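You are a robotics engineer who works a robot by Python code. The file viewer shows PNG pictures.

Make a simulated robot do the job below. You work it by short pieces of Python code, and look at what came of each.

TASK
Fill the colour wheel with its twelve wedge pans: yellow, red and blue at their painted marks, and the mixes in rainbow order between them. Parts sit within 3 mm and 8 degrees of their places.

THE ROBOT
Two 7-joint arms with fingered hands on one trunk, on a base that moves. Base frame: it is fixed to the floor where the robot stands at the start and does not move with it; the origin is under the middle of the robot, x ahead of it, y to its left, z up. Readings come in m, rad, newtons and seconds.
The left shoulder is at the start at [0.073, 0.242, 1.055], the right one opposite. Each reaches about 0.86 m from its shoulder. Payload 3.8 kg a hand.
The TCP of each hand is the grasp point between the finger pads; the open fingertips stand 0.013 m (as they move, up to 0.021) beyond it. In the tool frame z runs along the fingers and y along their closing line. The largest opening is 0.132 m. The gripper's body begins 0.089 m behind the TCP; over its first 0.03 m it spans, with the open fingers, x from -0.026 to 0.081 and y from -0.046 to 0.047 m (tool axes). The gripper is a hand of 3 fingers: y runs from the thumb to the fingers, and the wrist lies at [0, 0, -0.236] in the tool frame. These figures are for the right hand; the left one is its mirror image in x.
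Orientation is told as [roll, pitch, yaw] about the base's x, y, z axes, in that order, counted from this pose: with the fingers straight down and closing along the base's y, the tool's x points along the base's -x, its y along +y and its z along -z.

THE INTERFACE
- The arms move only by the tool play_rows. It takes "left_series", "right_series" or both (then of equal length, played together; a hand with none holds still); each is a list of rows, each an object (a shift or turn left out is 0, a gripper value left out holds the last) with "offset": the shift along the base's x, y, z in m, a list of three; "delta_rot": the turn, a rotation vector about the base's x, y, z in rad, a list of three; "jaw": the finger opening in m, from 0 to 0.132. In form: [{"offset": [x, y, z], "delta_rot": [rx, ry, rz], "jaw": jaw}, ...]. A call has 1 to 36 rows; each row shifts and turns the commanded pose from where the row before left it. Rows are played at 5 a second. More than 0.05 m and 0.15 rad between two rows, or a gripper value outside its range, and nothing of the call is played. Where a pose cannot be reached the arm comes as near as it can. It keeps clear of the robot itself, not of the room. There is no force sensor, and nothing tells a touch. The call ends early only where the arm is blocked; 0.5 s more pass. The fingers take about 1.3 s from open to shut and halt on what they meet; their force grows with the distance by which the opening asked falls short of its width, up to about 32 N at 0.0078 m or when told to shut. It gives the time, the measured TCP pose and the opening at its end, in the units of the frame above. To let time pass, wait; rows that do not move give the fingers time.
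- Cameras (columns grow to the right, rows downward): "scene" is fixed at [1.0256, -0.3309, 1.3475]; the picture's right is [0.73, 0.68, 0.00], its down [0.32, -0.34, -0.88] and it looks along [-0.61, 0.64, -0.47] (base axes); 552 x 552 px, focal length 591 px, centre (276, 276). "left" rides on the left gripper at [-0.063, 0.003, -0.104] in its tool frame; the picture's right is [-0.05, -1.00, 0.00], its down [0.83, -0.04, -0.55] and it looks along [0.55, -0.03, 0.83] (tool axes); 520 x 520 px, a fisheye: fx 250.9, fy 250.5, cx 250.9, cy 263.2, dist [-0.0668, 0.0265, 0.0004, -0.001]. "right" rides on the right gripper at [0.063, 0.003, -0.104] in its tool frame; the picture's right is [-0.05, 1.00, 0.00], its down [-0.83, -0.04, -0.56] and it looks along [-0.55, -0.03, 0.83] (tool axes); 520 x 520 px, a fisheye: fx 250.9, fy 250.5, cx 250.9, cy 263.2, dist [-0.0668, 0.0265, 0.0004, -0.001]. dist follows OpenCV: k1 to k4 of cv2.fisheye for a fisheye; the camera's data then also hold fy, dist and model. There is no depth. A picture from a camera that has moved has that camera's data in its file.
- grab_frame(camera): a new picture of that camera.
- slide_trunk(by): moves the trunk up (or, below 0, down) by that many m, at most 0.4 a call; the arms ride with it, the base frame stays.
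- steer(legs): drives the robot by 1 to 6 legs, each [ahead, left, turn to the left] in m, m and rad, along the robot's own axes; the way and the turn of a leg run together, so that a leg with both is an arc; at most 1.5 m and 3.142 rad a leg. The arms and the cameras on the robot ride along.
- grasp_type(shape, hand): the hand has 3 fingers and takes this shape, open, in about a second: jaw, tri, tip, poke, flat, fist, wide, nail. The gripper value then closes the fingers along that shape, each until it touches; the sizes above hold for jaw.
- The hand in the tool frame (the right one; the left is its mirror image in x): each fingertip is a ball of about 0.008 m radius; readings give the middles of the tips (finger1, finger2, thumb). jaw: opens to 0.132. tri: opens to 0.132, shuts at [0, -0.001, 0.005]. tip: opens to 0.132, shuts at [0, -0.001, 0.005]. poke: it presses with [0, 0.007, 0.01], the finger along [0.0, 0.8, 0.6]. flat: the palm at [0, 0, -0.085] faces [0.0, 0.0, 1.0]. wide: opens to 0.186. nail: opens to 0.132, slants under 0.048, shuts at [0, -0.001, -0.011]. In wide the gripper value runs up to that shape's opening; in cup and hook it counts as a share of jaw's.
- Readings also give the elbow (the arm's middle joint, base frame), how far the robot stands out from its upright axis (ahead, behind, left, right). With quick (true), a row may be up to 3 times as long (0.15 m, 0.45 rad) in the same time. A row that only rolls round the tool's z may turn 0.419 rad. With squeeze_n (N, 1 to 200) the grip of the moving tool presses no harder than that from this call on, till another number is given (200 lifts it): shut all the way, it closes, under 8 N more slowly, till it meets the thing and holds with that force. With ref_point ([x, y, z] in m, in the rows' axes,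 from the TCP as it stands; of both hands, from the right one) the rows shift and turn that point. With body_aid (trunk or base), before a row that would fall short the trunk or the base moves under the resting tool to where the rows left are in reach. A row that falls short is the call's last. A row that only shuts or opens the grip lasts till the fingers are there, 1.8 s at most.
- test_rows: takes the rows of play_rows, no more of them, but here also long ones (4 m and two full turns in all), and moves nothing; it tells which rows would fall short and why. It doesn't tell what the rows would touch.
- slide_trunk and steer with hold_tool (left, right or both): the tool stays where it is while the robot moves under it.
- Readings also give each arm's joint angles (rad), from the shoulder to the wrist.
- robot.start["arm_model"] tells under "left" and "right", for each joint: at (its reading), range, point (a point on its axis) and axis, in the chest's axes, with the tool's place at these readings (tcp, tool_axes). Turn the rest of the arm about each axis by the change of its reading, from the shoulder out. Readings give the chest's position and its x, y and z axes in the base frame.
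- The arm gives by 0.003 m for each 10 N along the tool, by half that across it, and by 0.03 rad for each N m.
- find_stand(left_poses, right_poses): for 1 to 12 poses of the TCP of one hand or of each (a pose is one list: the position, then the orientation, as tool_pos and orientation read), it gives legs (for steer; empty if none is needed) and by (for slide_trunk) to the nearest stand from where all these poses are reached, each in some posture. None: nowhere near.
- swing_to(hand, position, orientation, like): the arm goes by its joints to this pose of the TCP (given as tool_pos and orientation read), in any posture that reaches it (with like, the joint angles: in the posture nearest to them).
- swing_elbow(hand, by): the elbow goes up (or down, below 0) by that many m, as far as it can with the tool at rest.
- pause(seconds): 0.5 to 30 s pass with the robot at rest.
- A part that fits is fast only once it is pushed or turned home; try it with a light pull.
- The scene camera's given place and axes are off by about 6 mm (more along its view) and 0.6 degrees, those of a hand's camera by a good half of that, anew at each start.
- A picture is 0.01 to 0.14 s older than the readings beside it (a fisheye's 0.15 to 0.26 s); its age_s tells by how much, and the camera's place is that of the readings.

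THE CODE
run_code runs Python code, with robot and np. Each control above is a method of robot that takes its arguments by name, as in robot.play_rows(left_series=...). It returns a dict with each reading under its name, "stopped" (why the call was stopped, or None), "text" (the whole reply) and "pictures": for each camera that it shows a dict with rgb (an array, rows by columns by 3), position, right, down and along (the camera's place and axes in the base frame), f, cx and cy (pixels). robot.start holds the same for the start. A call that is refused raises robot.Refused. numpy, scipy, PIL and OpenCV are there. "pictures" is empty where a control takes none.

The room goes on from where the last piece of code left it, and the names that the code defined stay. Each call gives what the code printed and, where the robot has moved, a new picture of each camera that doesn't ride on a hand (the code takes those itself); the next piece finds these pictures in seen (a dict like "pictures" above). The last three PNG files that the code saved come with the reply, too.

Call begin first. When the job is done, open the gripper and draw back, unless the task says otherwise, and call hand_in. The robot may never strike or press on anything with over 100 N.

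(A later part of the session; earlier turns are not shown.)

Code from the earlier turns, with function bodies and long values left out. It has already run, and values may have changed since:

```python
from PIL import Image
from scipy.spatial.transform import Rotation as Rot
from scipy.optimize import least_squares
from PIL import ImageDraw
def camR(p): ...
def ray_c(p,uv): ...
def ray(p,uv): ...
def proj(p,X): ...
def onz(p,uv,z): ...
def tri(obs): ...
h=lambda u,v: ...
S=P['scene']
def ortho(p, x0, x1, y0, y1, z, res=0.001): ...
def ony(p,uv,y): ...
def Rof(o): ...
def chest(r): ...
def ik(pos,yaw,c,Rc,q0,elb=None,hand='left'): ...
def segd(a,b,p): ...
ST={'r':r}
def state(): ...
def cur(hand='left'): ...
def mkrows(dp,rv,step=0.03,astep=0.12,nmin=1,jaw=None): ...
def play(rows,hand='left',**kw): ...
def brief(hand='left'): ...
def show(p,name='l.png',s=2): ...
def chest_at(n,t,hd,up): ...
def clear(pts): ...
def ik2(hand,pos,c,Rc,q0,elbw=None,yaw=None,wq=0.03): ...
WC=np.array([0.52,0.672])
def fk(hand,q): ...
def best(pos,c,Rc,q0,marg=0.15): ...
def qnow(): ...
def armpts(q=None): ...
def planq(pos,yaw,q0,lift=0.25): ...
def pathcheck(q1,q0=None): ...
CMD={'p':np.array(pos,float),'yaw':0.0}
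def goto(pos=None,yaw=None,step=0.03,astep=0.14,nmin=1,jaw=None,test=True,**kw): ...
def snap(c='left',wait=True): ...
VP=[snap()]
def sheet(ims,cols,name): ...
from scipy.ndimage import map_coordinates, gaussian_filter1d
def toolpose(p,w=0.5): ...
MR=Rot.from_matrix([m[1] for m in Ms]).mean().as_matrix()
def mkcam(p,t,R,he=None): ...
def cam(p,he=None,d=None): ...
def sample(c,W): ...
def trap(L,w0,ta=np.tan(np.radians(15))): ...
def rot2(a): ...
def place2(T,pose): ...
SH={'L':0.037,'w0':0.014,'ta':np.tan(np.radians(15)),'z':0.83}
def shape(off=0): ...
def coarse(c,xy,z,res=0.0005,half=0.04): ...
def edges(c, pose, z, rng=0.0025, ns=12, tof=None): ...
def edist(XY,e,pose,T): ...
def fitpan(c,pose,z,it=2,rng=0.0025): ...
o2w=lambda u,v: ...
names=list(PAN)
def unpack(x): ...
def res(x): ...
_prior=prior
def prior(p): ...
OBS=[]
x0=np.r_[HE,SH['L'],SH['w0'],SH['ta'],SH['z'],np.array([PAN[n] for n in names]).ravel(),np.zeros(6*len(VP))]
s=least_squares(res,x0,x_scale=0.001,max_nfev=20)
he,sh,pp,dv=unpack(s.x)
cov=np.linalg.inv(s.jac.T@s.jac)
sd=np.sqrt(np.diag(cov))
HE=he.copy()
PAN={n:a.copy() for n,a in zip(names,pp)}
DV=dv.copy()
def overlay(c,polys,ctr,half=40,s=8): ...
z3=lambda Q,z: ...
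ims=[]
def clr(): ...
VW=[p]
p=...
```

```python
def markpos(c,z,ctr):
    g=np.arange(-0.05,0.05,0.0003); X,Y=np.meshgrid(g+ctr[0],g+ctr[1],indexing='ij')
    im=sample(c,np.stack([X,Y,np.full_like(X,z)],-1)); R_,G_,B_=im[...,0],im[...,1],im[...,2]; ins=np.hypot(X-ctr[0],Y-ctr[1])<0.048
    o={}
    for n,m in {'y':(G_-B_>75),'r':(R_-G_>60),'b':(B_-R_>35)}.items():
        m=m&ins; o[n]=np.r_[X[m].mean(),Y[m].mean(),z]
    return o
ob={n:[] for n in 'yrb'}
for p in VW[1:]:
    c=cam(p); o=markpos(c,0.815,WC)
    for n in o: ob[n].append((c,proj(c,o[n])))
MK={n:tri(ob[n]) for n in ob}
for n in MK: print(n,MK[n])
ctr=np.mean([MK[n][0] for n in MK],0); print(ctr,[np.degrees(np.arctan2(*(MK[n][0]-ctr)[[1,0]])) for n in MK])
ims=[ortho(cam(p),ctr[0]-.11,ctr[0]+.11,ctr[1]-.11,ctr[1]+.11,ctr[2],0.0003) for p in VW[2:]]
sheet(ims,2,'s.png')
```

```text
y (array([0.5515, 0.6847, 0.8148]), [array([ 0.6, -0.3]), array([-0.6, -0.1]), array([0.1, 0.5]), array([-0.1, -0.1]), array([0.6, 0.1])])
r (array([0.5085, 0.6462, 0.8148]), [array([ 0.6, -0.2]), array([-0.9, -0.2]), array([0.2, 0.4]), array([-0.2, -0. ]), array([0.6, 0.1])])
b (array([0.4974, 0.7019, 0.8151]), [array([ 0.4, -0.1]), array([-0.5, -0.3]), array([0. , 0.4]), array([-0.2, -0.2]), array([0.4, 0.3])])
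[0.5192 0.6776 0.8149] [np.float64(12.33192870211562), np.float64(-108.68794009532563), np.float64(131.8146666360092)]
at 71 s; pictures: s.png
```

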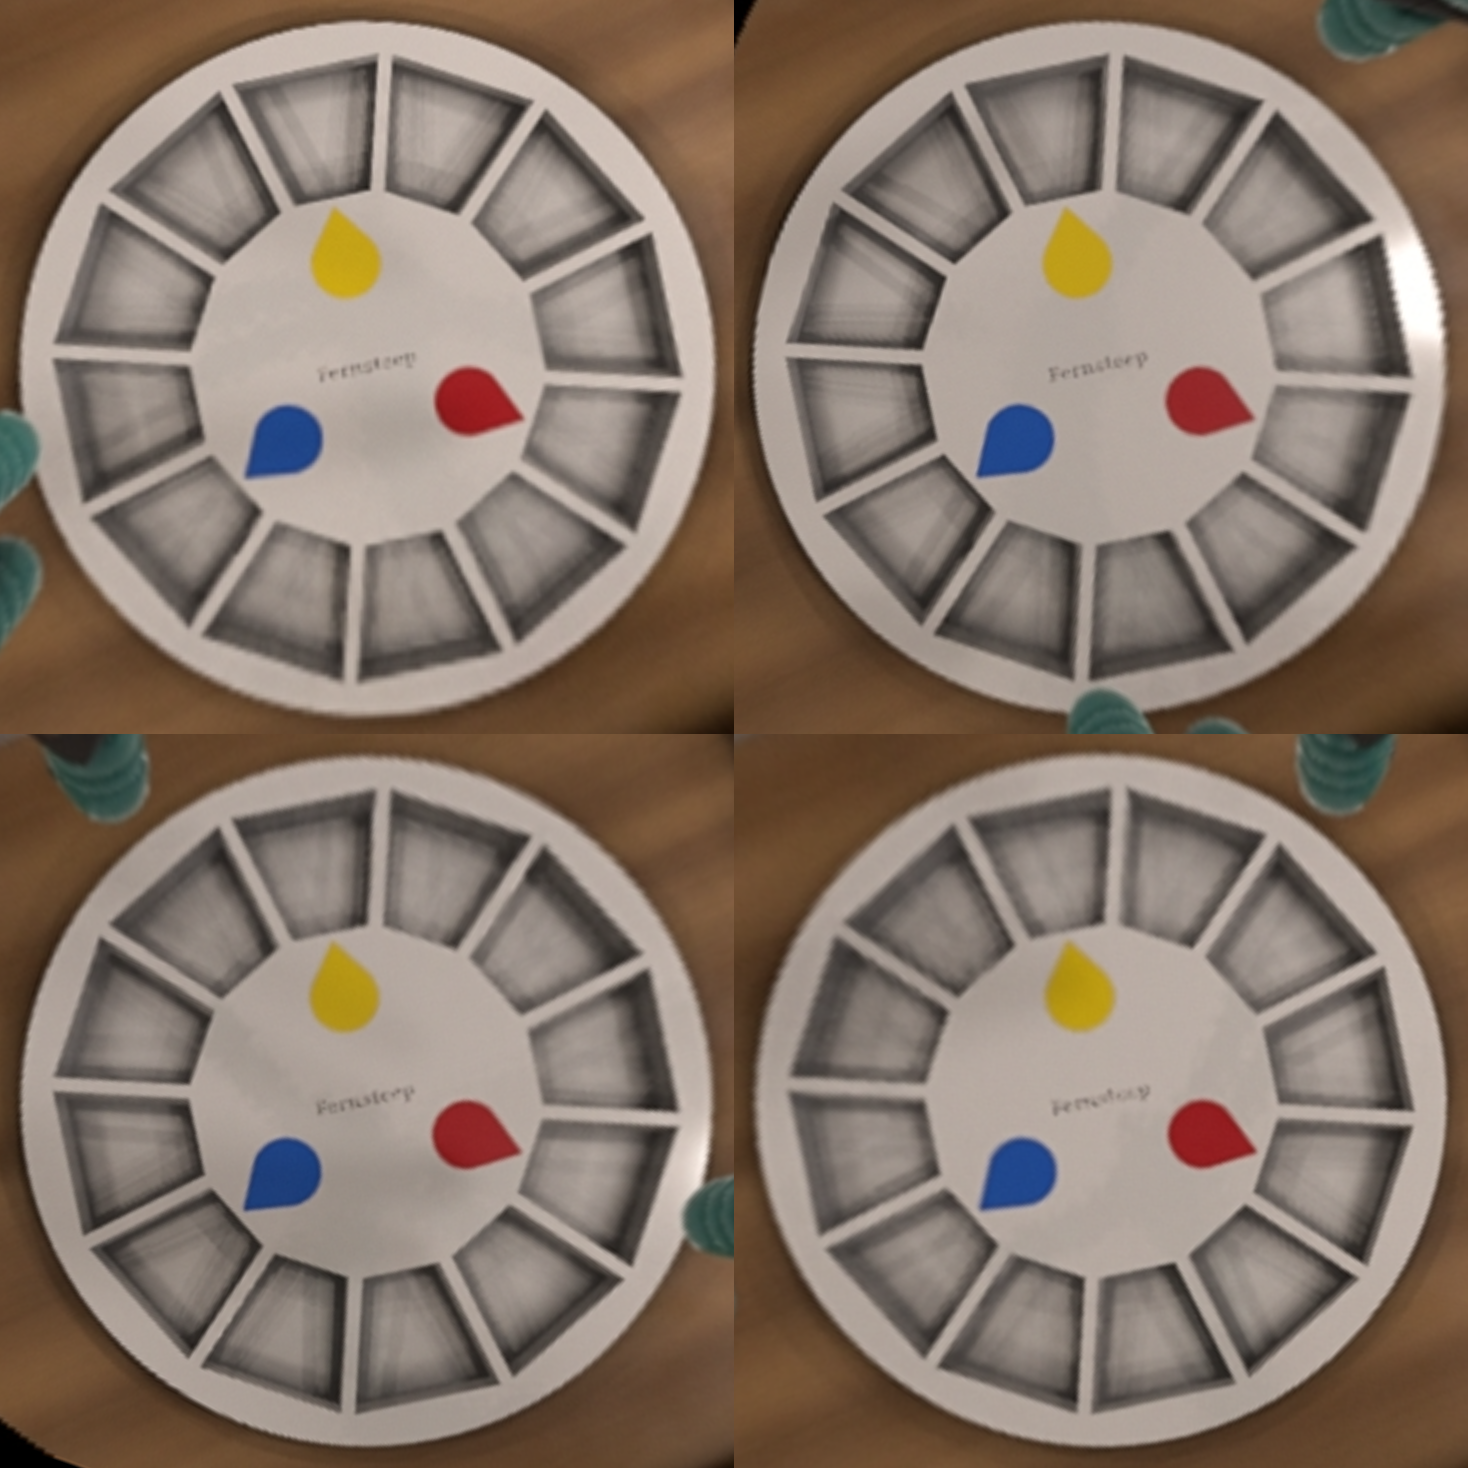

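```python
WH={'x':ctr[0],'y':ctr[1],'a':np.radians(12.0),'z':ctr[2],'ri':0.0515,'ro':0.0915,'d':0.002,'R':0.104}
order=['y','yg','g','bg','b','bv','v','rv','r','ro','o','yo']
T15=np.tan(np.radians(15)); C15=np.cos(np.radians(15))
def slotpoly(k,w=None):
    w=WH if w is None else w
    hw=lambda r:r*T15-w['d']/C15
    T=np.array([[w['ri'],-hw(w['ri'])],[w['ro'],-hw(w['ro'])],[w['ro'],hw(w['ro'])],[w['ri'],hw(w['ri'])]])
    return place2(T,[w['x'],w['y'],w['a']+k*np.pi/6])
def wedges(c,w,slots=range(12),rng=0.0015,circle=True):
    out=[]; s=np.arange(-rng-0.0015,rng+0.0015,0.0001); z=w['z']
    def scan(pts,nrm,tag,sign):
        W=pts[:,None,:]+s[None,:,None]*nrm[:,None,:]; I=sample(c,np.concatenate([W,np.full(W.shape[:2]+(1,),z)],-1))
        v=I.mean(-1) if tag[0]>=0 else I[...,2]
        g=sign*gaussian_filter1d(v,3,axis=1,order=1)
        for i in range(len(pts)):
            j=15+np.argmax(g[i,15:-15])
            if j<=15 or j>=len(s)-16 or g[i,j]<1.8: continue
            br=I[i,j+12*sign]; dk=I[i,j-12*sign]
            if br.min()<105 or br.max()>235 or not(0<br[0]-br[2]<45) or br[0]<br[1]: continue
            if tag[0]>=0 and (not(-2<dk[0]-dk[2]<36) or dk[1]>dk[0]+2): continue
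            if tag[0]<0 and not(dk[0]>dk[1]+8): continue
            dj=0.5*(g[i,j-1]-g[i,j+1])/(g[i,j-1]-2*g[i,j]+g[i,j+1])
            out.append(np.r_[proj(c,np.r_[pts[i]+nrm[i]*(s[j]+dj*0.0001),z]),tag])
    for k in slots:
        Q=slotpoly(k,w)
        for e in range(4):
            a,b=Q[e],Q[(e+1)%4]; d=(b-a)/np.linalg.norm(b-a); n=8 if e!=3 else 5
            scan(a+(b-a)*np.linspace(.15,.85,n)[:,None],np.tile([d[1],-d[0]],(n,1)),(k,e),1)
    if circle:
        an=np.linspace(0,2*np.pi,90,endpoint=False); nr=np.c_[np.cos(an),np.sin(an)]
        scan(np.array([w['x'],w['y']])+nr*w['R'],nr,(-1,0),-1)
    return np.array(out).reshape(-1,4)
def wdist(XY,E,w):
    k=E[:,2]; e=E[:,3].astype(int); an=w['a']+k*np.pi/6
    dx=XY[:,0]-w['x']; dy=XY[:,1]-w['y']; u=dx*np.cos(an)+dy*np.sin(an); v=-dx*np.sin(an)+dy*np.cos(an); S15=T15*C15
    d=np.choose(e,[-v*C15-u*S15+w['d'],u-w['ro'],v*C15-u*S15+w['d'],w['ri']-u])
    return np.where(k<0,np.hypot(dx,dy)-w['R'],d)
rob=lambda e:np.sign(e)*np.sqrt(np.log1p(e*e))
wk=['x','y','a','z','ri','ro','d','R']
VV=VW[1:]; dvw=np.zeros((len(VV),6))
for it in range(2):
    WE=[wedges(cam(p,HE,dvw[i]),WH,rng=0.002 if it==0 else 0.001) for i,p in enumerate(VV)]; print([len(e) for e in WE])
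    rc=[ray_c(p,E[:,:2]) for p,E in zip(VV,WE)]
    def wres(x):
        w=dict(zip(wk,x[:8])); dv=x[8:].reshape(-1,6); o=[]
        for i,p in enumerate(VV):
            c=cam(p,HE,dv[i]); d=rc[i]@camR(c).T; rr=(w['z']-c['position'][2])/d[:,2]; XY=(c['position']+d*rr[:,None])[:,:2]
            o.append(rob(wdist(XY,WE[i],w)/(rr/250)/0.5))
        return np.concatenate(o+[(dv[:,:3]/0.0005).ravel(),(dv[:,3:]/0.002).ravel()])
    s=least_squares(wres,np.r_[[WH[k] for k in wk],dvw.ravel()],x_scale=0.001,max_nfev=30)
    WH=dict(zip(wk,s.x[:8])); dvw=s.x[8:].reshape(-1,6)
    print({k:round(float(v),5) for k,v in WH.items()},np.degrees(WH['a']),np.sqrt(np.diag(np.linalg.inv(s.jac.T@s.jac)))[:8]*1000); print(dvw*1000,np.median(abs(s.fun))*.5)
ims=[]
for i,k in [(2,0),(2,8),(2,4),(3,0),(3,6),(3,9)]:
    c=cam(VV[i],HE,dvw[i]); Q=slotpoly(k)
    ims.append(overlay(c,[(z3(Q,WH['z']),'cyan'),(z3(Q,WH['z']-0.01),'magenta')],proj(c,np.r_[Q.mean(0),WH['z']]),half=40,s=6))
sheet(ims,3,'s.png')
```

```text
[438, 435, 427, 434, 437]
{'x': 0.51905, 'y': 0.67788, 'a': 0.20607, 'z': 0.81426, 'ri': 0.05207, 'ro': 0.09174, 'd': 0.00219, 'R': 0.10408} 11.806695348988828 [0.2313 0.2296 0.9153 0.8194 0.2265 0.3978 0.0169 0.4513]
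[[ 0.1282 -0.3663  0.3409 -0.9095 -2.7932 -0.4758]
 [-0.0308  0.6014 -0.653  -1.1277 -2.19   -1.1421]
 [ 0.039  -0.4022 -0.1778  1.4969 -1.1425  0.5096]
 [-0.0919 -0.1481  0.3164  2.43    0.6849  1.204 ]
 [-0.0434  0.3164  0.174  -0.5202  2.511   0.0058]] 0.1266212820573135
[437, 435, 427, 435, 437]
{'x': 0.51906, 'y': 0.67787, 'a': 0.20609, 'z': 0.81426, 'ri': 0.05207, 'ro': 0.09173, 'd': 0.00219, 'R': 0.10408} 11.808308655307398 [0.2313 0.2296 0.9153 0.8192 0.2265 0.3976 0.0169 0.4511]
[[ 0.1116 -0.3498  0.3427 -1.1188 -2.9189 -0.6474]
 [-0.0058  0.5886 -0.6448 -1.1125 -1.9909 -1.0516]
 [ 0.0284 -0.4001 -0.1829  1.3998 -1.3504  0.6006]
 [-0.087  -0.16    0.2992  2.4119  0.5209  1.2374]
 [-0.0461  0.3224  0.1863 -0.7318  2.4566 -0.0358]] 0.12579630221132368
at 71 s; pictures: s.png
```

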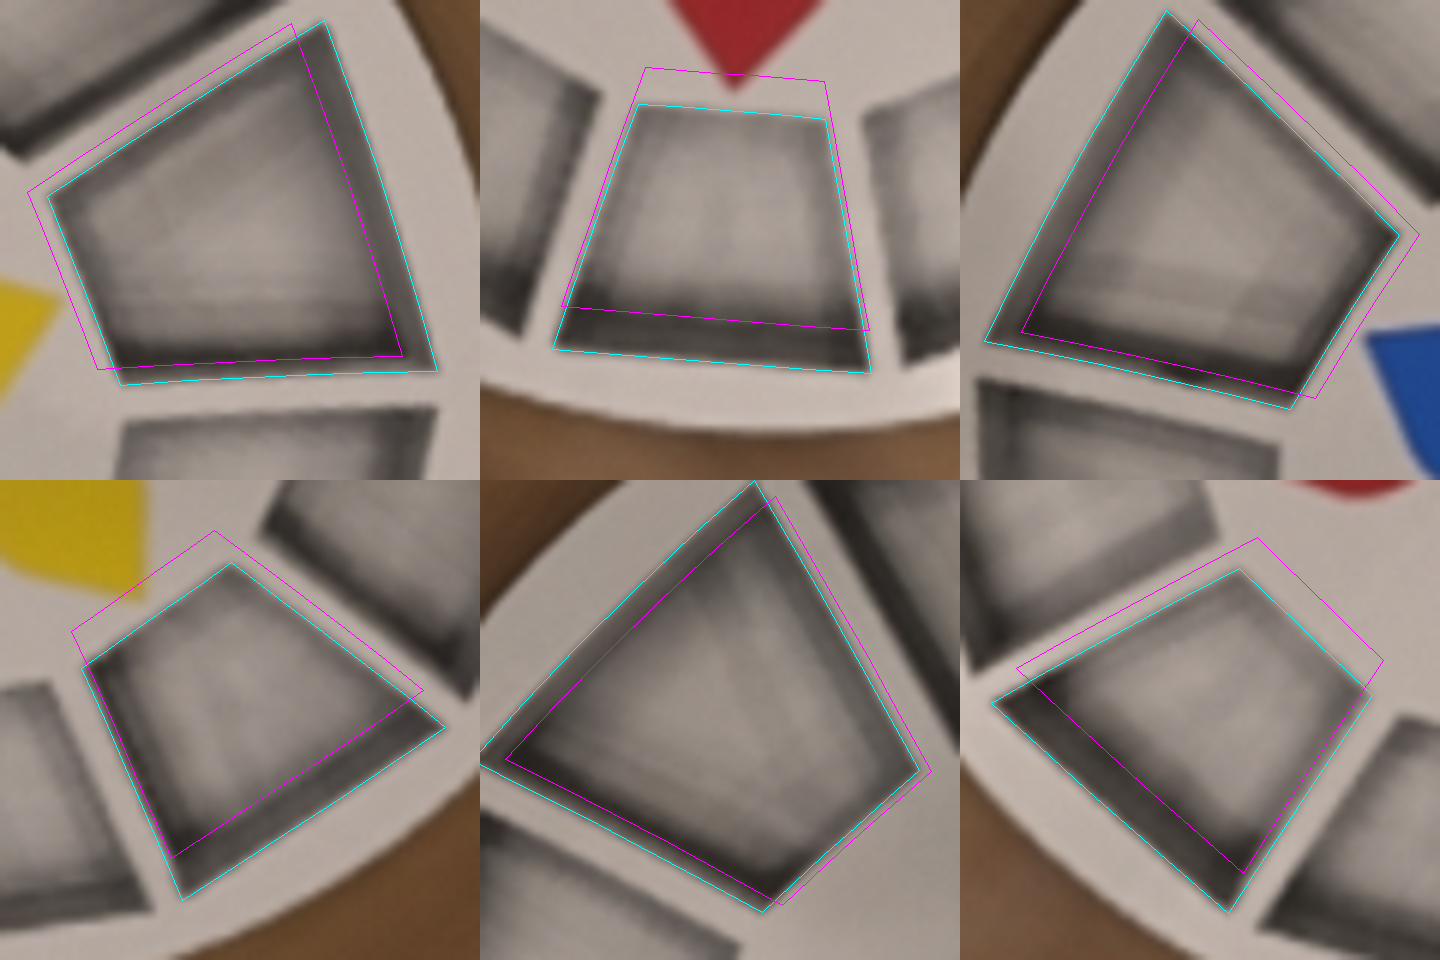

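```python
def pdist(pt,Q):
    return min(segd(Q[i],Q[(i+1)%4],pt) for i in range(4))
def room(n,left,jaw=0.05):
    tips=place2(np.array([[jaw/2+.008,.012],[jaw/2+.008,-.012],[-jaw/2-.008,0]]),PAN[n])
    o=[(round((pdist(t,place2(shape(.0017),PAN[m]))-.008)*1000,1),m) for t in tips for m in left if m!=n]
    return min(o) if o else None
for n in names: print(n,room(n,names))
TRZ=0.95
def travel(pos,yaw,jaw=None):
    """up, over the middle of the table, and down to pos; the turn is shared out along the way"""
    p0=CMD['p'].copy(); y0=CMD['yaw']; pos=np.array(pos,float)
    wp=[np.r_[p0[:2],max(p0[2],0.90)]]
    mids=[np.array([0.585,0.56,TRZ]),np.array([0.60,0.30,TRZ])]
    if p0[1]>0.45 and pos[1]<0.45: wp+=mids
    elif p0[1]<0.45 and pos[1]>0.45: wp+=mids[::-1]
    wp+=[np.r_[pos[:2],max(pos[2],0.90)],pos]
    Ls=np.array([np.linalg.norm(b-a) for a,b in zip(wp[:-2],wp[1:-1])]); 
    ys=[y0]+list(y0+(yaw-y0)*np.cumsum(Ls+1e-6)/np.sum(Ls+1e-6))+[yaw]
    rows=[]; a=p0; ya=y0
    for i,(b,yb) in enumerate(zip(wp,ys)):
        if np.linalg.norm(b-a)>1e-6 or abs(yb-ya)>1e-6: rows+=mkrows(b-a,[0,0,yb-ya],0.02 if i in(0,len(wp)-1) else 0.035,0.14,jaw=jaw if i>0 else None)
        a=b; ya=yb
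    big=[]; a=p0; ya=y0
    for b,yb in zip(wp,ys):
        m=int(max(1,np.ceil(abs(yb-ya)/1.5)))
        big+=[{'offset':((b-a)/m).tolist(),'delta_rot':[0,0,(yb-ya)/m]}]*m; a=b; ya=yb
    tx=robot.test_rows(left_series=big)['text']
    if 'every row is in reach' not in tx: raise RuntimeError(tx)
    r=play(rows)
    if r['stopped']: raise RuntimeError(r['text'])
    CMD['p']=pos; CMD['yaw']=yaw
    return r
yaw=PAN['y'][2]-np.pi/2
r=travel(np.r_[PAN['y'][:2],0.865],yaw,jaw=0.052); brief()
p=snap(); c=cam(p); po,E,rms=fitpan(c,PAN['y'],SH['z']); print(po,PAN['y'],len(E),rms,ST['r']['left_fingertips'])
t,R=prior(p)
def circ(ctr,c,r=0.008):
    d=ctr-c['position']; d/=np.linalg.norm(d); a=np.cross(d,[0,0,1]); a/=np.linalg.norm(a); b=np.cross(d,a)
    return np.array([ctr+r*(np.cos(x)*a+np.sin(x)*b) for x in np.linspace(0,2*np.pi,16,endpoint=False)])
polys=[(z3(place2(shape(),po),SH['z']),'cyan')]+[(circ(t+R@np.array(f),c),'red') for f in ST['r']['left_fingertips']]
Image.fromarray(overlay(c,polys,[251,230],half=120,s=5)).save('z.png')
```

```text
b (np.float64(-0.2), 'bg')
o (np.float64(19.2), 'b')
rv (np.float64(-7.8), 'b')
bg (np.float64(10.8), 'g')
r (np.float64(-1.3), 'v')
g (np.float64(12.4), 'bg')
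v (np.float64(-4.4), 'bv')
yo (np.float64(3.3), 'g')
y (np.float64(16.4), 'ro')
bv (np.float64(10.8), 'v')
yg (np.float64(16.0), 'yo')
ro (np.float64(10.4), 'yg')
t 80.8 pos [0.5574, 0.1053, 0.8646] ori [-0.001, 0.004, -1.753] w 0.0519 q [1.655, 0.85, -1.593, 1.862, -1.602, 1.239, -1.792] elb [0.5159, 0.3827, 1.1991] chest [0.1172, 0.0832, 1.1741]
None [ 0.5562  0.106  -0.1844] 0 9 [[-0.0123, 0.0344, 0.0056], [0.0121, 0.0327, 0.0043], [0.0005, -0.0352, 0.0041]]
Traceback (most recent call last):
  File "code26", line 41, in <module>
    polys=[(z3(place2(shape(),po),SH['z']),'cyan')]+[(circ(t+R@np.array(f),c),'red') for f in ST['r']['left_fingertips']]
               ~~~~~~^^^^^^^^^^^^
  File "code17", line 5, in place2
    def place2(T,pose): return T@rot2(pose[2]).T+np.array(pose[:2])
                                      ~~~~^^^
TypeError: 'NoneType' object is not subscriptable
at 81 s; pictures: scene
```

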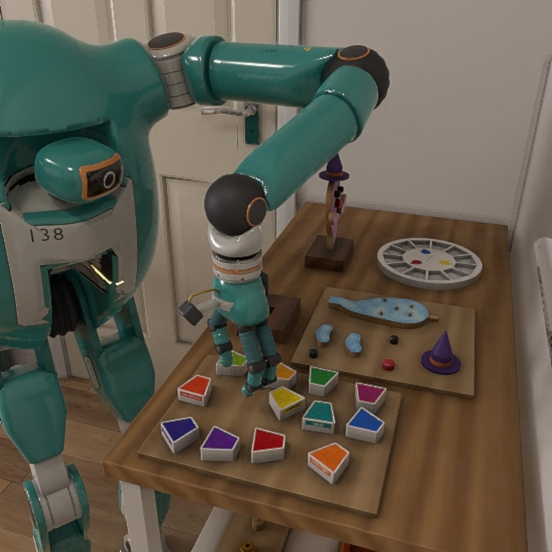

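```python
show(p); sc=robot.grab_frame(camera='scene')['pictures']['scene']
Image.fromarray(sc['rgb'][300:495,150:400]).resize((1250,975),Image.BICUBIC).save('p.png')
print(r['text'])
```

```text
time_s: 80.8
left_tool_pos: [0.5574, 0.1053, 0.8646]
left_orientation: [-0.001, 0.004, -1.753]
left_grip_width: 0.0519
left_shape: jaw
left_fingertips: [[-0.0123, 0.0344, 0.0056], [0.0121, 0.0327, 0.0043], [0.0005, -0.0352, 0.0041]]
left_joint angles: [1.655, 0.85, -1.593, 1.862, -1.602, 1.239, -1.792]
left_elbow: [0.5159, 0.3827, 1.1991]
right_tool_pos: [0.2731, -0.3623, 1.0661]
right_orientation: [0.0, -0.001, -0.178]
right_grip_width: 0.1322
right_shape: jaw
right_fingertips: [[0.0122, 0.0733, 0.0051], [-0.0114, 0.0744, 0.0054], [-0.0004, -0.0746, 0.004]]
right_joint angles: [1.447, 2.32, -1.115, 2.395, 2.059, -1.47, -1.117]
right_elbow: [-0.0198, -0.418, 1.3146]
left joints allow a turn about the tool's z of: [1.222, -4.712]
trunk travel left (down, up): [-0.47, 0.012]
robot x, y, heading: [0.1255, 0.0853, -0.175]
stands out: [0.489, 0.28, 0.435, 0.596]
chest position: [0.1172, 0.0832, 1.1741]
chest axes: [[0.9687, -0.1715, -0.1796], [0.1744, 0.9847, 0.0001], [0.1768, -0.0314, 0.9837]]
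at 81 s; pictures: l.png, p.png
```

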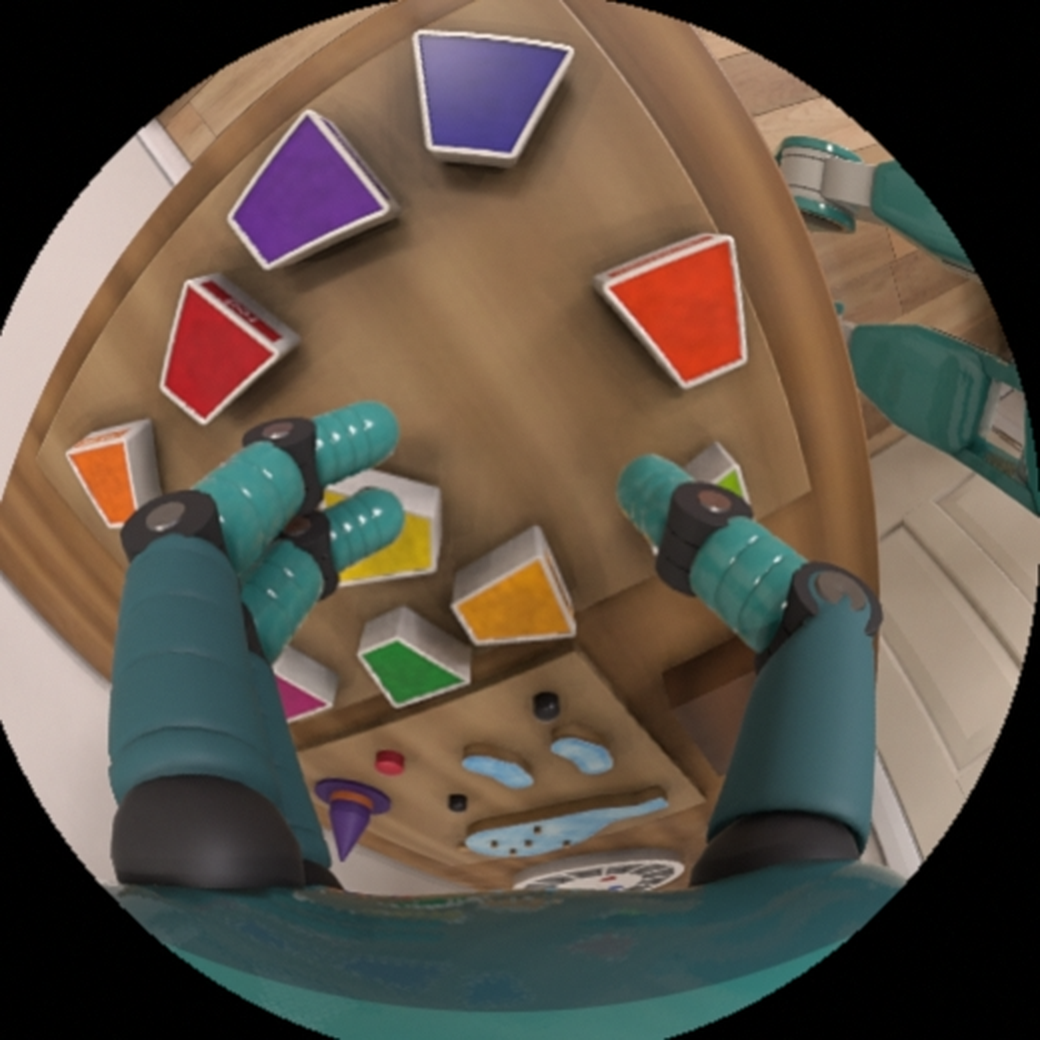

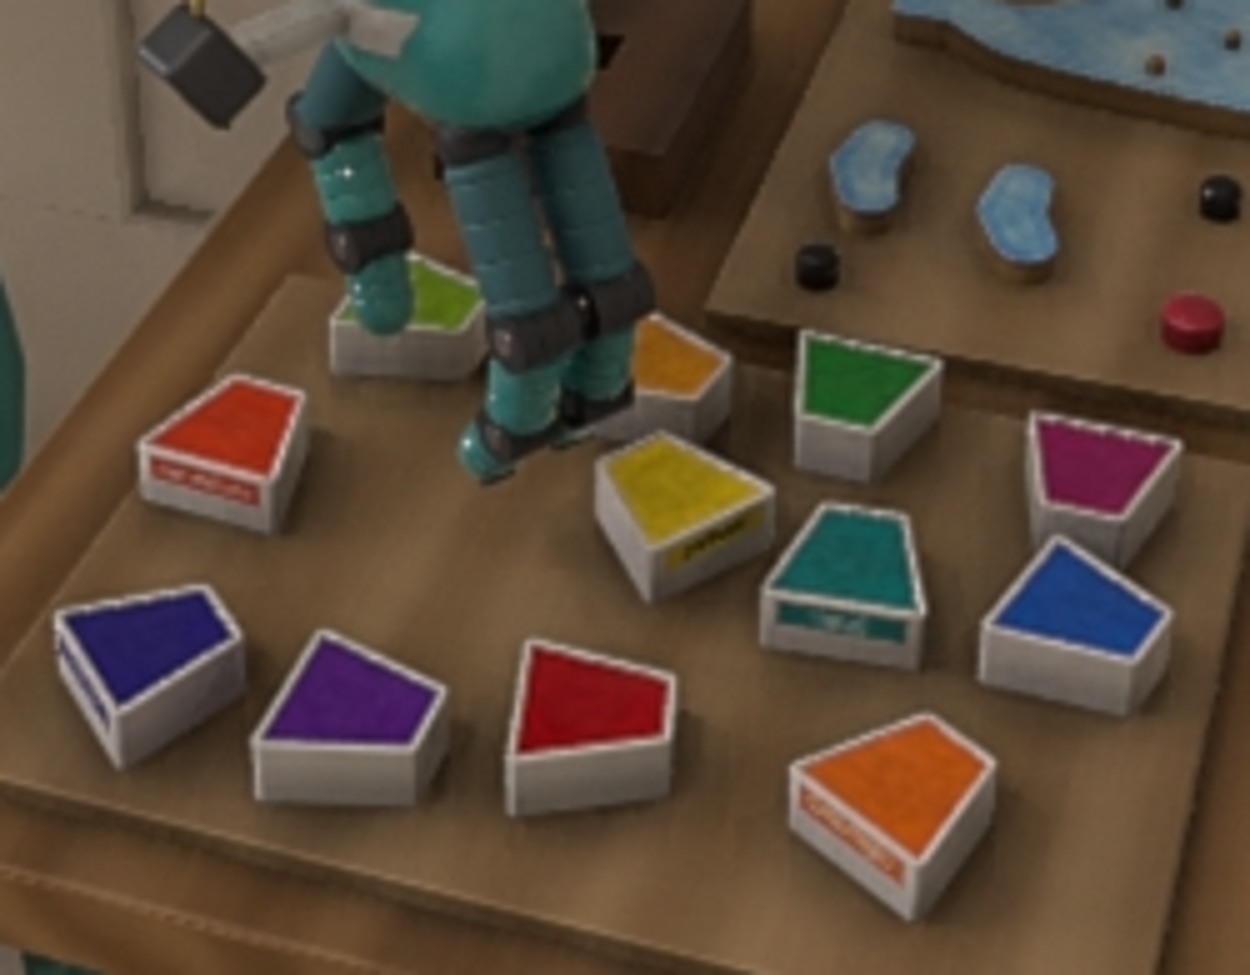

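```python
yg_=onz(sc,(150+678/5,300+485/5),0.822)[0]-onz(sc,h(487,787),0.822)[0]; print('shift',yg_)
goto([0.5562,0.106,0.90]); goto([0.605,0.135,0.90])
p=snap(); c=cam(p); show(p)
PAN['y'][:2]+=yg_[:2]
for n in names:
    o=coarse(c,PAN[n][:2],SH['z'])
    if o is None or o[1]<0.85: print(n,'not seen'); continue
    po,E,rms=fitpan(c,o[0],SH['z']); print(n,po,(po-PAN[n])*1000,len(E),round(rms,2))
    if n=='y': PAN['y']=po
print(room('y',names))
d=np.abs(sc['rgb'].astype(int)-S['rgb']).max(-1); Image.fromarray(np.clip(d*4,0,255).astype(np.uint8)).save('d.png')
```

```text
shift [0.0481 0.0342 0.    ]
b not seen
o [ 0.7192  0.0989 -1.6602] [ 0.8274 -0.0983 -6.229 ] 42 0.17
rv [0.6859 0.2245 2.0052] [0.974  0.5179 1.9547] 38 0.3
bg not seen
r [ 0.6474  0.0656 -2.474 ] [ 0.3323 -0.0865 -0.4661] 42 0.17
g [0.6142 0.2086 1.9709] [ 0.4915  0.3428 -2.3294] 42 0.13
v [ 0.6047  0.026  -2.706 ] [ 0.1175 -0.1214  0.1371] 42 0.33
yo not seen
y [ 0.6052  0.1404 -0.19  ] [ 0.8697  0.2308 -5.6544] 42 0.2
bv [ 0.5499  0.0067 -1.8617] [-0.0003 -0.0872 -0.2177] 40 0.22
yg [ 0.4929  0.1526 -2.7609] [0.0884 0.0042 1.2245] 42 0.17
ro [ 0.4995  0.0769 -1.2069] [-0.0164 -0.0384  0.09  ] 42 0.19
(np.float64(-3.5), 'bg')
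at 84 s; pictures: scene, l.png, d.png
```

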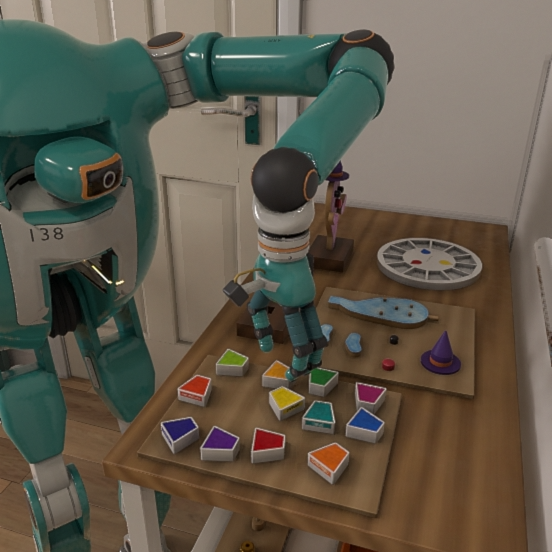

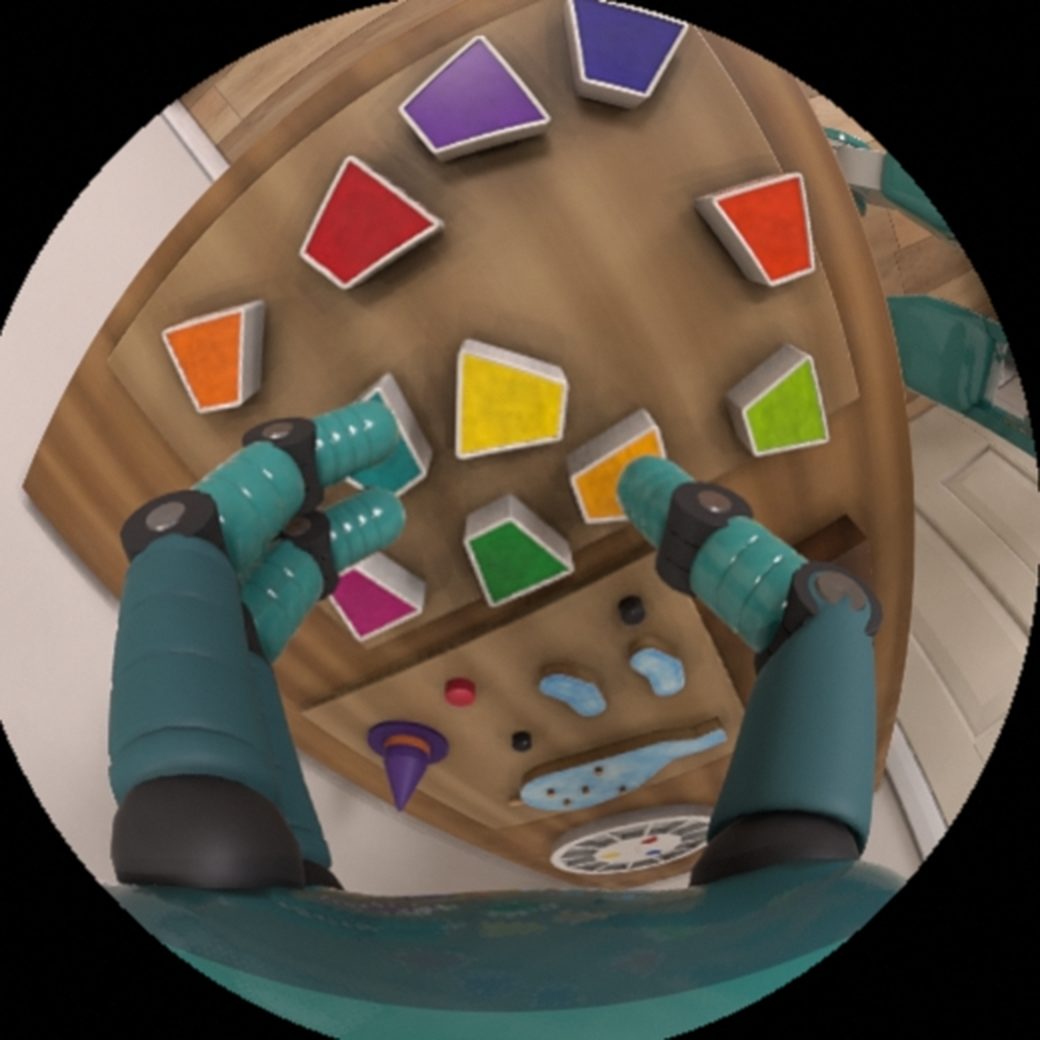

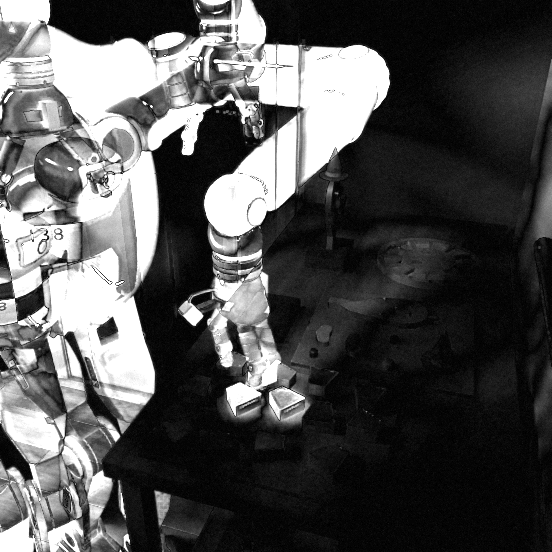

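```python
left=list(names); seq=[]
while left:
    rm={n:(room(n,left) or (99,None)) for n in left}; n=max(rm,key=lambda k:rm[k][0]); seq.append((n,float(rm[n][0]))); left.remove(n)
print(seq)
def wrap(a,lo): return (a-lo)%(2*np.pi)+lo
def locate(n,p):
    c=cam(p); o=coarse(c,PAN[n][:2],SH['z'])
    if o is None or o[1]<0.85: raise RuntimeError(f'{n} not where expected {o}')
    po,E,rms=fitpan(c,o[0],SH['z'],it=3); po[2]=wrap(po[2],PAN[n][2]-np.pi)
    print(n,'at',po,'change',(po-PAN[n])*1000,len(E),round(rms,2),'col',o[3].round())
    return po
n='yg'; yaw=wrap(PAN[n][2]-np.pi/2,-2.9)
r=travel(np.r_[PAN[n][:2],0.865],yaw,jaw=0.052); brief(); print(clr(),ST['r']['left_fingertips'])
p=snap(); c=cam(p); po=locate(n,p); t,R=prior(p)
polys=[(z3(place2(shape(),po),SH['z']),'cyan')]+[(circ(t+R@np.array(f),c),'red') for f in ST['r']['left_fingertips']]
Image.fromarray(overlay(c,polys,[251,230],half=120,s=5)).save('z.png')
```

```text
[('o', 19.2), ('yg', 16.0), ('ro', 23.2), ('g', 12.0), ('yo', 22.3), ('bg', 18.7), ('y', 32.9), ('bv', 10.8), ('b', 10.6), ('rv', 108.1), ('r', -1.3), ('v', 99.0)]
t 89.7 pos [0.49, 0.1533, 0.864] ori [-0.003, -0.001, 1.951] w 0.0519 q [1.653, 1.0, -1.655, 2.182, -1.702, 1.203, 2.096] elb [0.5007, 0.432, 1.2121] chest [0.1178, 0.0836, 1.1746]
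0.23 [[-0.0123, 0.0344, 0.0056], [0.0121, 0.0327, 0.0043], [0.0005, -0.0352, 0.0041]]
yg at [ 0.494   0.1518 -2.7585] change [ 1.1806 -0.8258  3.6108] 42 0.34 col [142. 166.  65.]
at 90 s; pictures: scene, z.png
```

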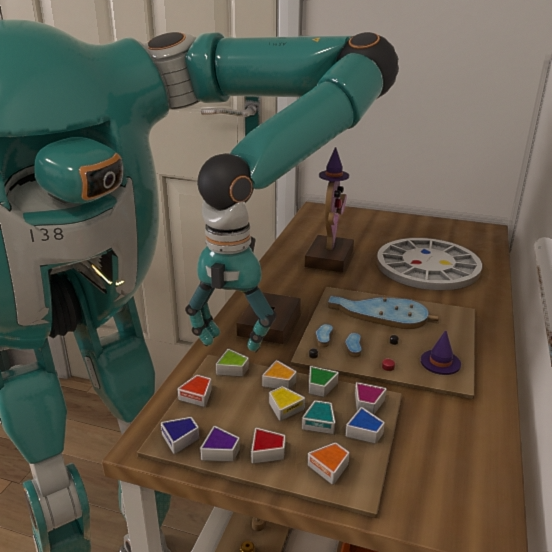

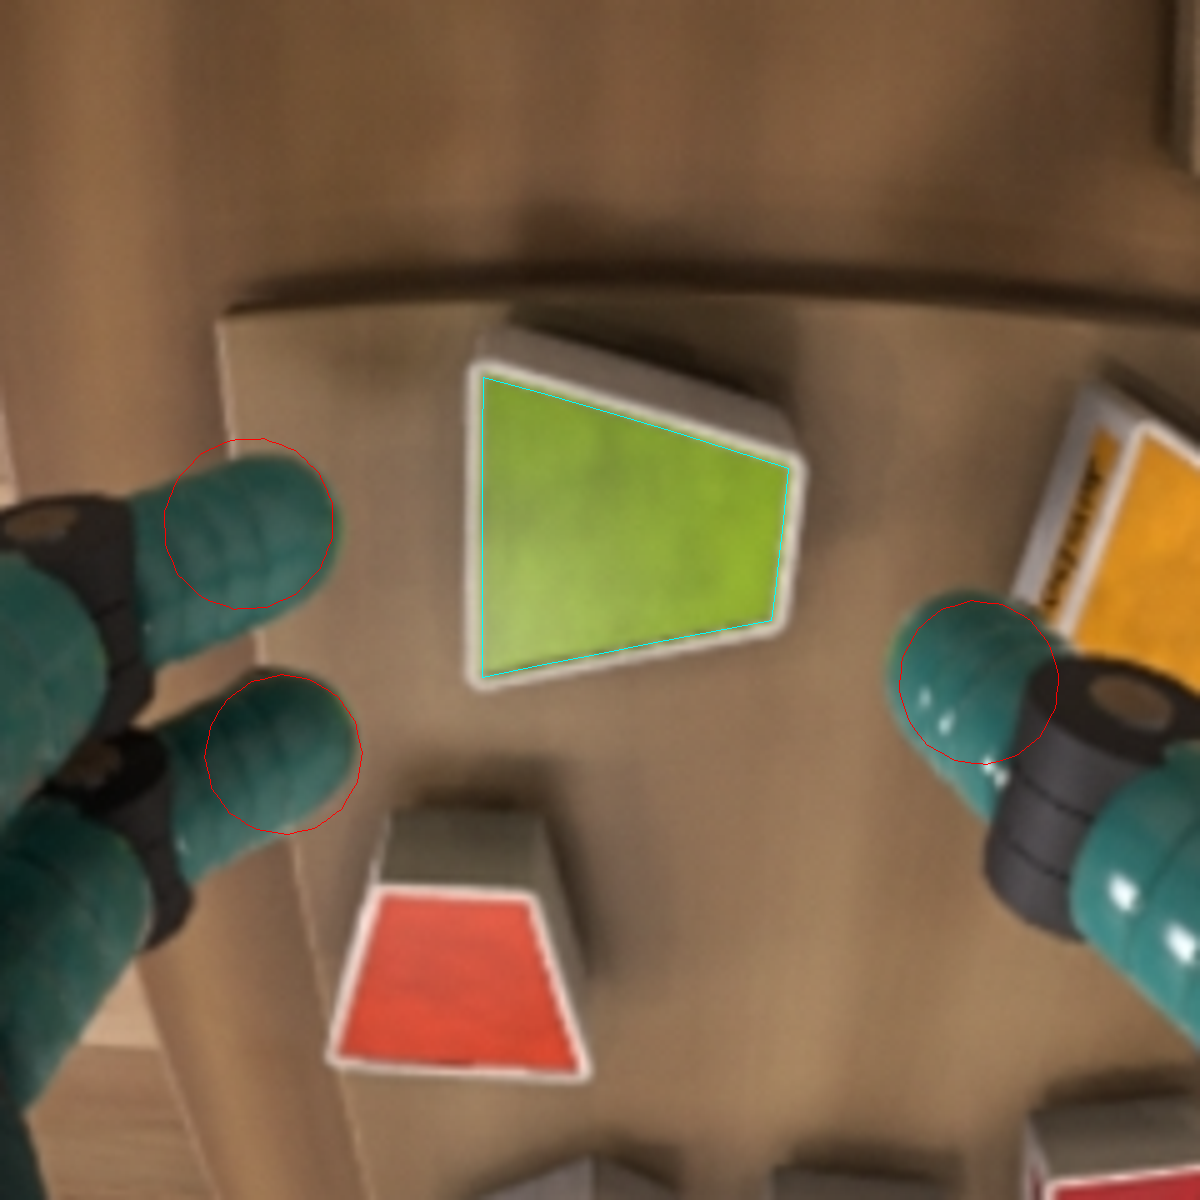

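```python
def toolcam(p): return mkcam(p,np.zeros(3),np.eye(3))
tc=toolcam(p)
def onx(c,uv,x):
    d=ray(c,uv)[0]; return c['position']+d*(x-c['position'][0])/d[0]
cr=lambda u,v:(251-120+u/5-0.4,230-120+v/5-0.4)
print('finger distal joint',onx(tc,cr(38,522),-0.020),'finger2',onx(tc,cr(85,762),0.004),'thumb',onx(tc,cr(1130,705),-0.009))
print('finger mid joint',onx(tc,h(167,515),-0.022),'thumb mid',onx(tc,h(838,600),-0.01))
GZ=0.8283
PAN[n]=(po+PAN[n])/2
goto(np.r_[PAN[n][:2],0.845],PAN[n][2]-np.pi/2+2*np.pi,step=0.01); goto(np.r_[PAN[n][:2],GZ],step=0.006); brief()
p=snap(); show(p); po=locate(n,p)
def scenecrop(W,half=45,s=8,name='sc.png'):
    sc=robot.grab_frame(camera='scene')['pictures']['scene']; u,v=np.round(proj(sc,np.array(W,float))).astype(int)
    im=Image.fromarray(sc['rgb']).crop((u-half,v-half,u+half,v+half)).resize((2*half*s,2*half*s),Image.BICUBIC)
    if name: im.save(name)
    return np.array(im)
scenecrop(np.r_[PAN[n][:2],0.835],half=55);
```

```text
finger distal joint [-0.02    0.0474 -0.0118] finger2 [ 0.004   0.0476 -0.0103] thumb [-0.009  -0.0417 -0.0153]
finger mid joint [-0.022   0.0513 -0.0473] thumb mid [-0.01   -0.055  -0.0476]
t 92.3 pos [0.4918, 0.1543, 0.8281] ori [-0.003, 0.001, 1.949] w 0.0519 q [1.593, 0.956, -1.703, 2.135, -1.785, 1.154, 2.105] elb [0.5041, 0.4228, 1.1929] chest [0.1173, 0.0837, 1.1743]
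yg at [ 0.4939  0.1518 -2.7608] change [ 0.4643 -0.3633 -0.5179] 42 0.42 col [141. 161.  76.]
at 93 s; pictures: scene, l.png, sc.png
```

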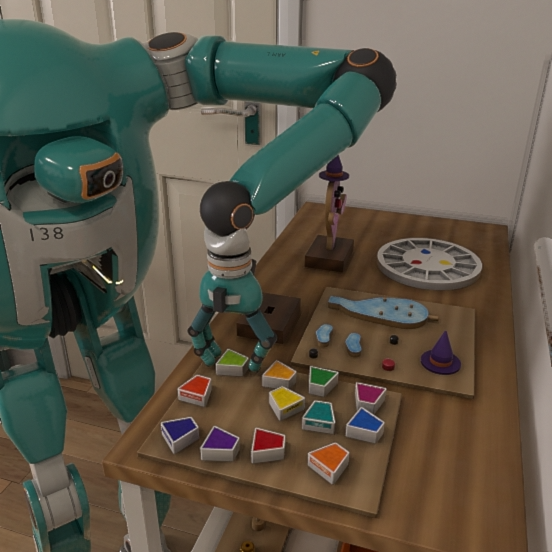

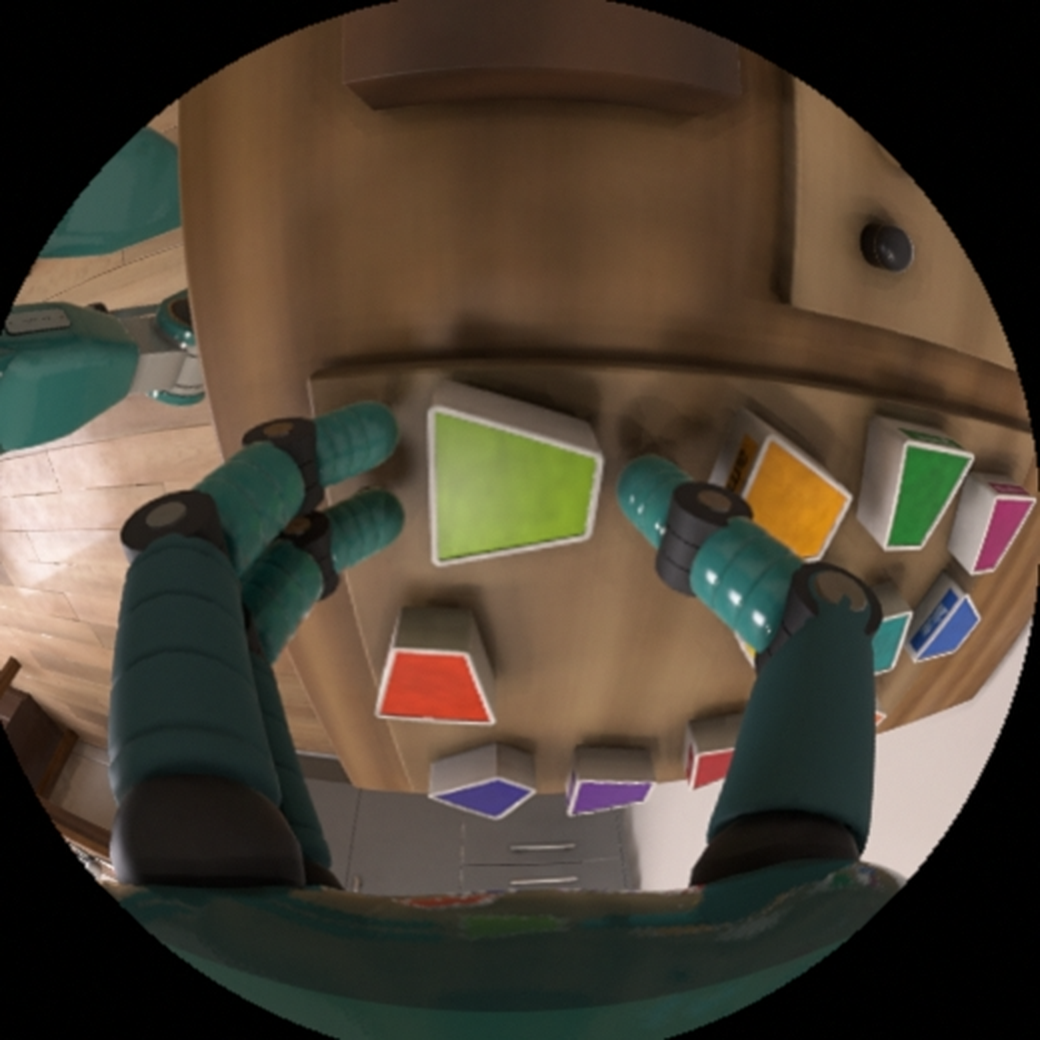

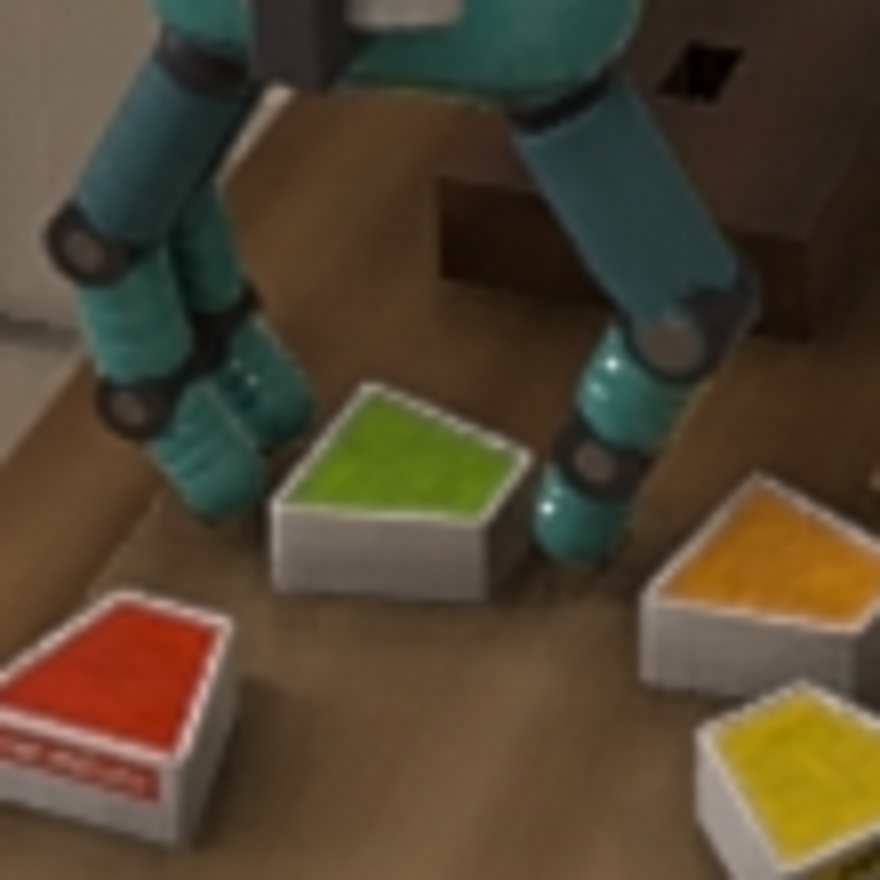

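```python
# "hand frame" H: origin TCP, x along the tool's y (outward of the pan), z up
RH=np.array([[0,1,0],[1,0,0],[0,0,-1.]]).T   # columns: H axes in the tool frame
def hcam(p): return mkcam(p,np.zeros(3),RH.T)
def inhand(p,x0=None,free_tilt=False,verbose=True):
    c=hcam(p); x=np.array([0,0,0,-0.0012,0,0.]) if x0 is None else np.array(x0,float)
    if x0 is None:
        o=coarse(c,[0,0],x[3])
        if o is None or o[1]<0.75: raise RuntimeError(f'no pan in the hand {o}')
        x[:3]=o[0]
    for it in range(3):
        E=edges(c,x[:3],x[3],0.0025 if it==0 else 0.0015,ns=24); d=ray(c,E[:,:2]); e=E[:,2].astype(int)
        def f(v):
            nrm=np.array([-v[4],-v[5],1]); rr=((np.array([v[0],v[1],v[3]])-c['position'])@nrm)/(d@nrm)
            XY=(c['position']+d*rr[:,None])[:,:2]
            return np.r_[rob((edist(XY,e,v[:3],shape(BIAS)))/(rr/250)/0.4),v[4:]/(0.1 if free_tilt else 0.002)]
        s=least_squares(f,x,x_scale=0.001); x=s.x
    if verbose: print('in hand: x,y %.2f %.2f mm  yaw %.2f deg  z %.2f mm  tilt %.1f %.1f deg  n %d  med %.2f px'%(x[0]*1e3,x[1]*1e3,np.degrees(x[2]),x[3]*1e3,*np.degrees(x[4:]),len(E),np.median(abs(s.fun))*.4))
    return x
BIAS=0.0
x=inhand(p); x=inhand(p,free_tilt=True)
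# edge bias at this range: keep z at the known height
t,R=prior(p); print('expected z',SH['z']-t[2])
r=play([{'jaw':0.0},{'jaw':0.0}],squeeze_n=12); brief(); print(r['left_fingertips'])
p=snap(); x=inhand(p); x=inhand(p,free_tilt=True)
goto(CMD['p']+[0,0,0.03],step=0.008); brief()
p=snap(); x=inhand(p); x=inhand(p,free_tilt=True); show(p)
scenecrop(CMD['p'],half=55);
```

```text
in hand: x,y -1.10 -0.01 mm  yaw 0.09 deg  z 1.30 mm  tilt 0.0 0.1 deg  n 84  med 0.16 px
in hand: x,y -0.98 0.53 mm  yaw 0.26 deg  z 0.23 mm  tilt -0.5 1.9 deg  n 84  med 0.08 px
expected z -0.0013202529476651348
t 94.2 pos [0.4918, 0.1543, 0.8281] ori [-0.003, 0.001, 1.949] w 0.0353 q [1.593, 0.956, -1.703, 2.135, -1.785, 1.154, 2.105] elb [0.5041, 0.4228, 1.1929] chest [0.1173, 0.0837, 1.1744]
[[-0.0125, 0.0266, 0.0051], [0.012, 0.0271, 0.0054], [-0.0008, -0.0249, 0.0035]]
in hand: x,y 0.55 -0.09 mm  yaw -0.02 deg  z 1.79 mm  tilt 0.0 0.1 deg  n 80  med 0.14 px
in hand: x,y 0.77 0.58 mm  yaw 0.36 deg  z 0.47 mm  tilt -0.9 2.1 deg  n 80  med 0.10 px
t 95.9 pos [0.4903, 0.1519, 0.8585] ori [-0.003, 0.001, 1.949] w 0.0351 q [1.641, 0.993, -1.663, 2.173, -1.716, 1.192, 2.096] elb [0.5004, 0.4281, 1.2093] chest [0.1173, 0.0837, 1.1744]
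in hand: x,y 0.54 -0.11 mm  yaw -0.06 deg  z 1.84 mm  tilt 0.0 0.1 deg  n 79  med 0.14 px
in hand: x,y 0.77 0.61 mm  yaw 0.39 deg  z 0.40 mm  tilt -1.0 2.3 deg  n 80  med 0.10 px
at 96 s; pictures: scene, l.png, sc.png
```

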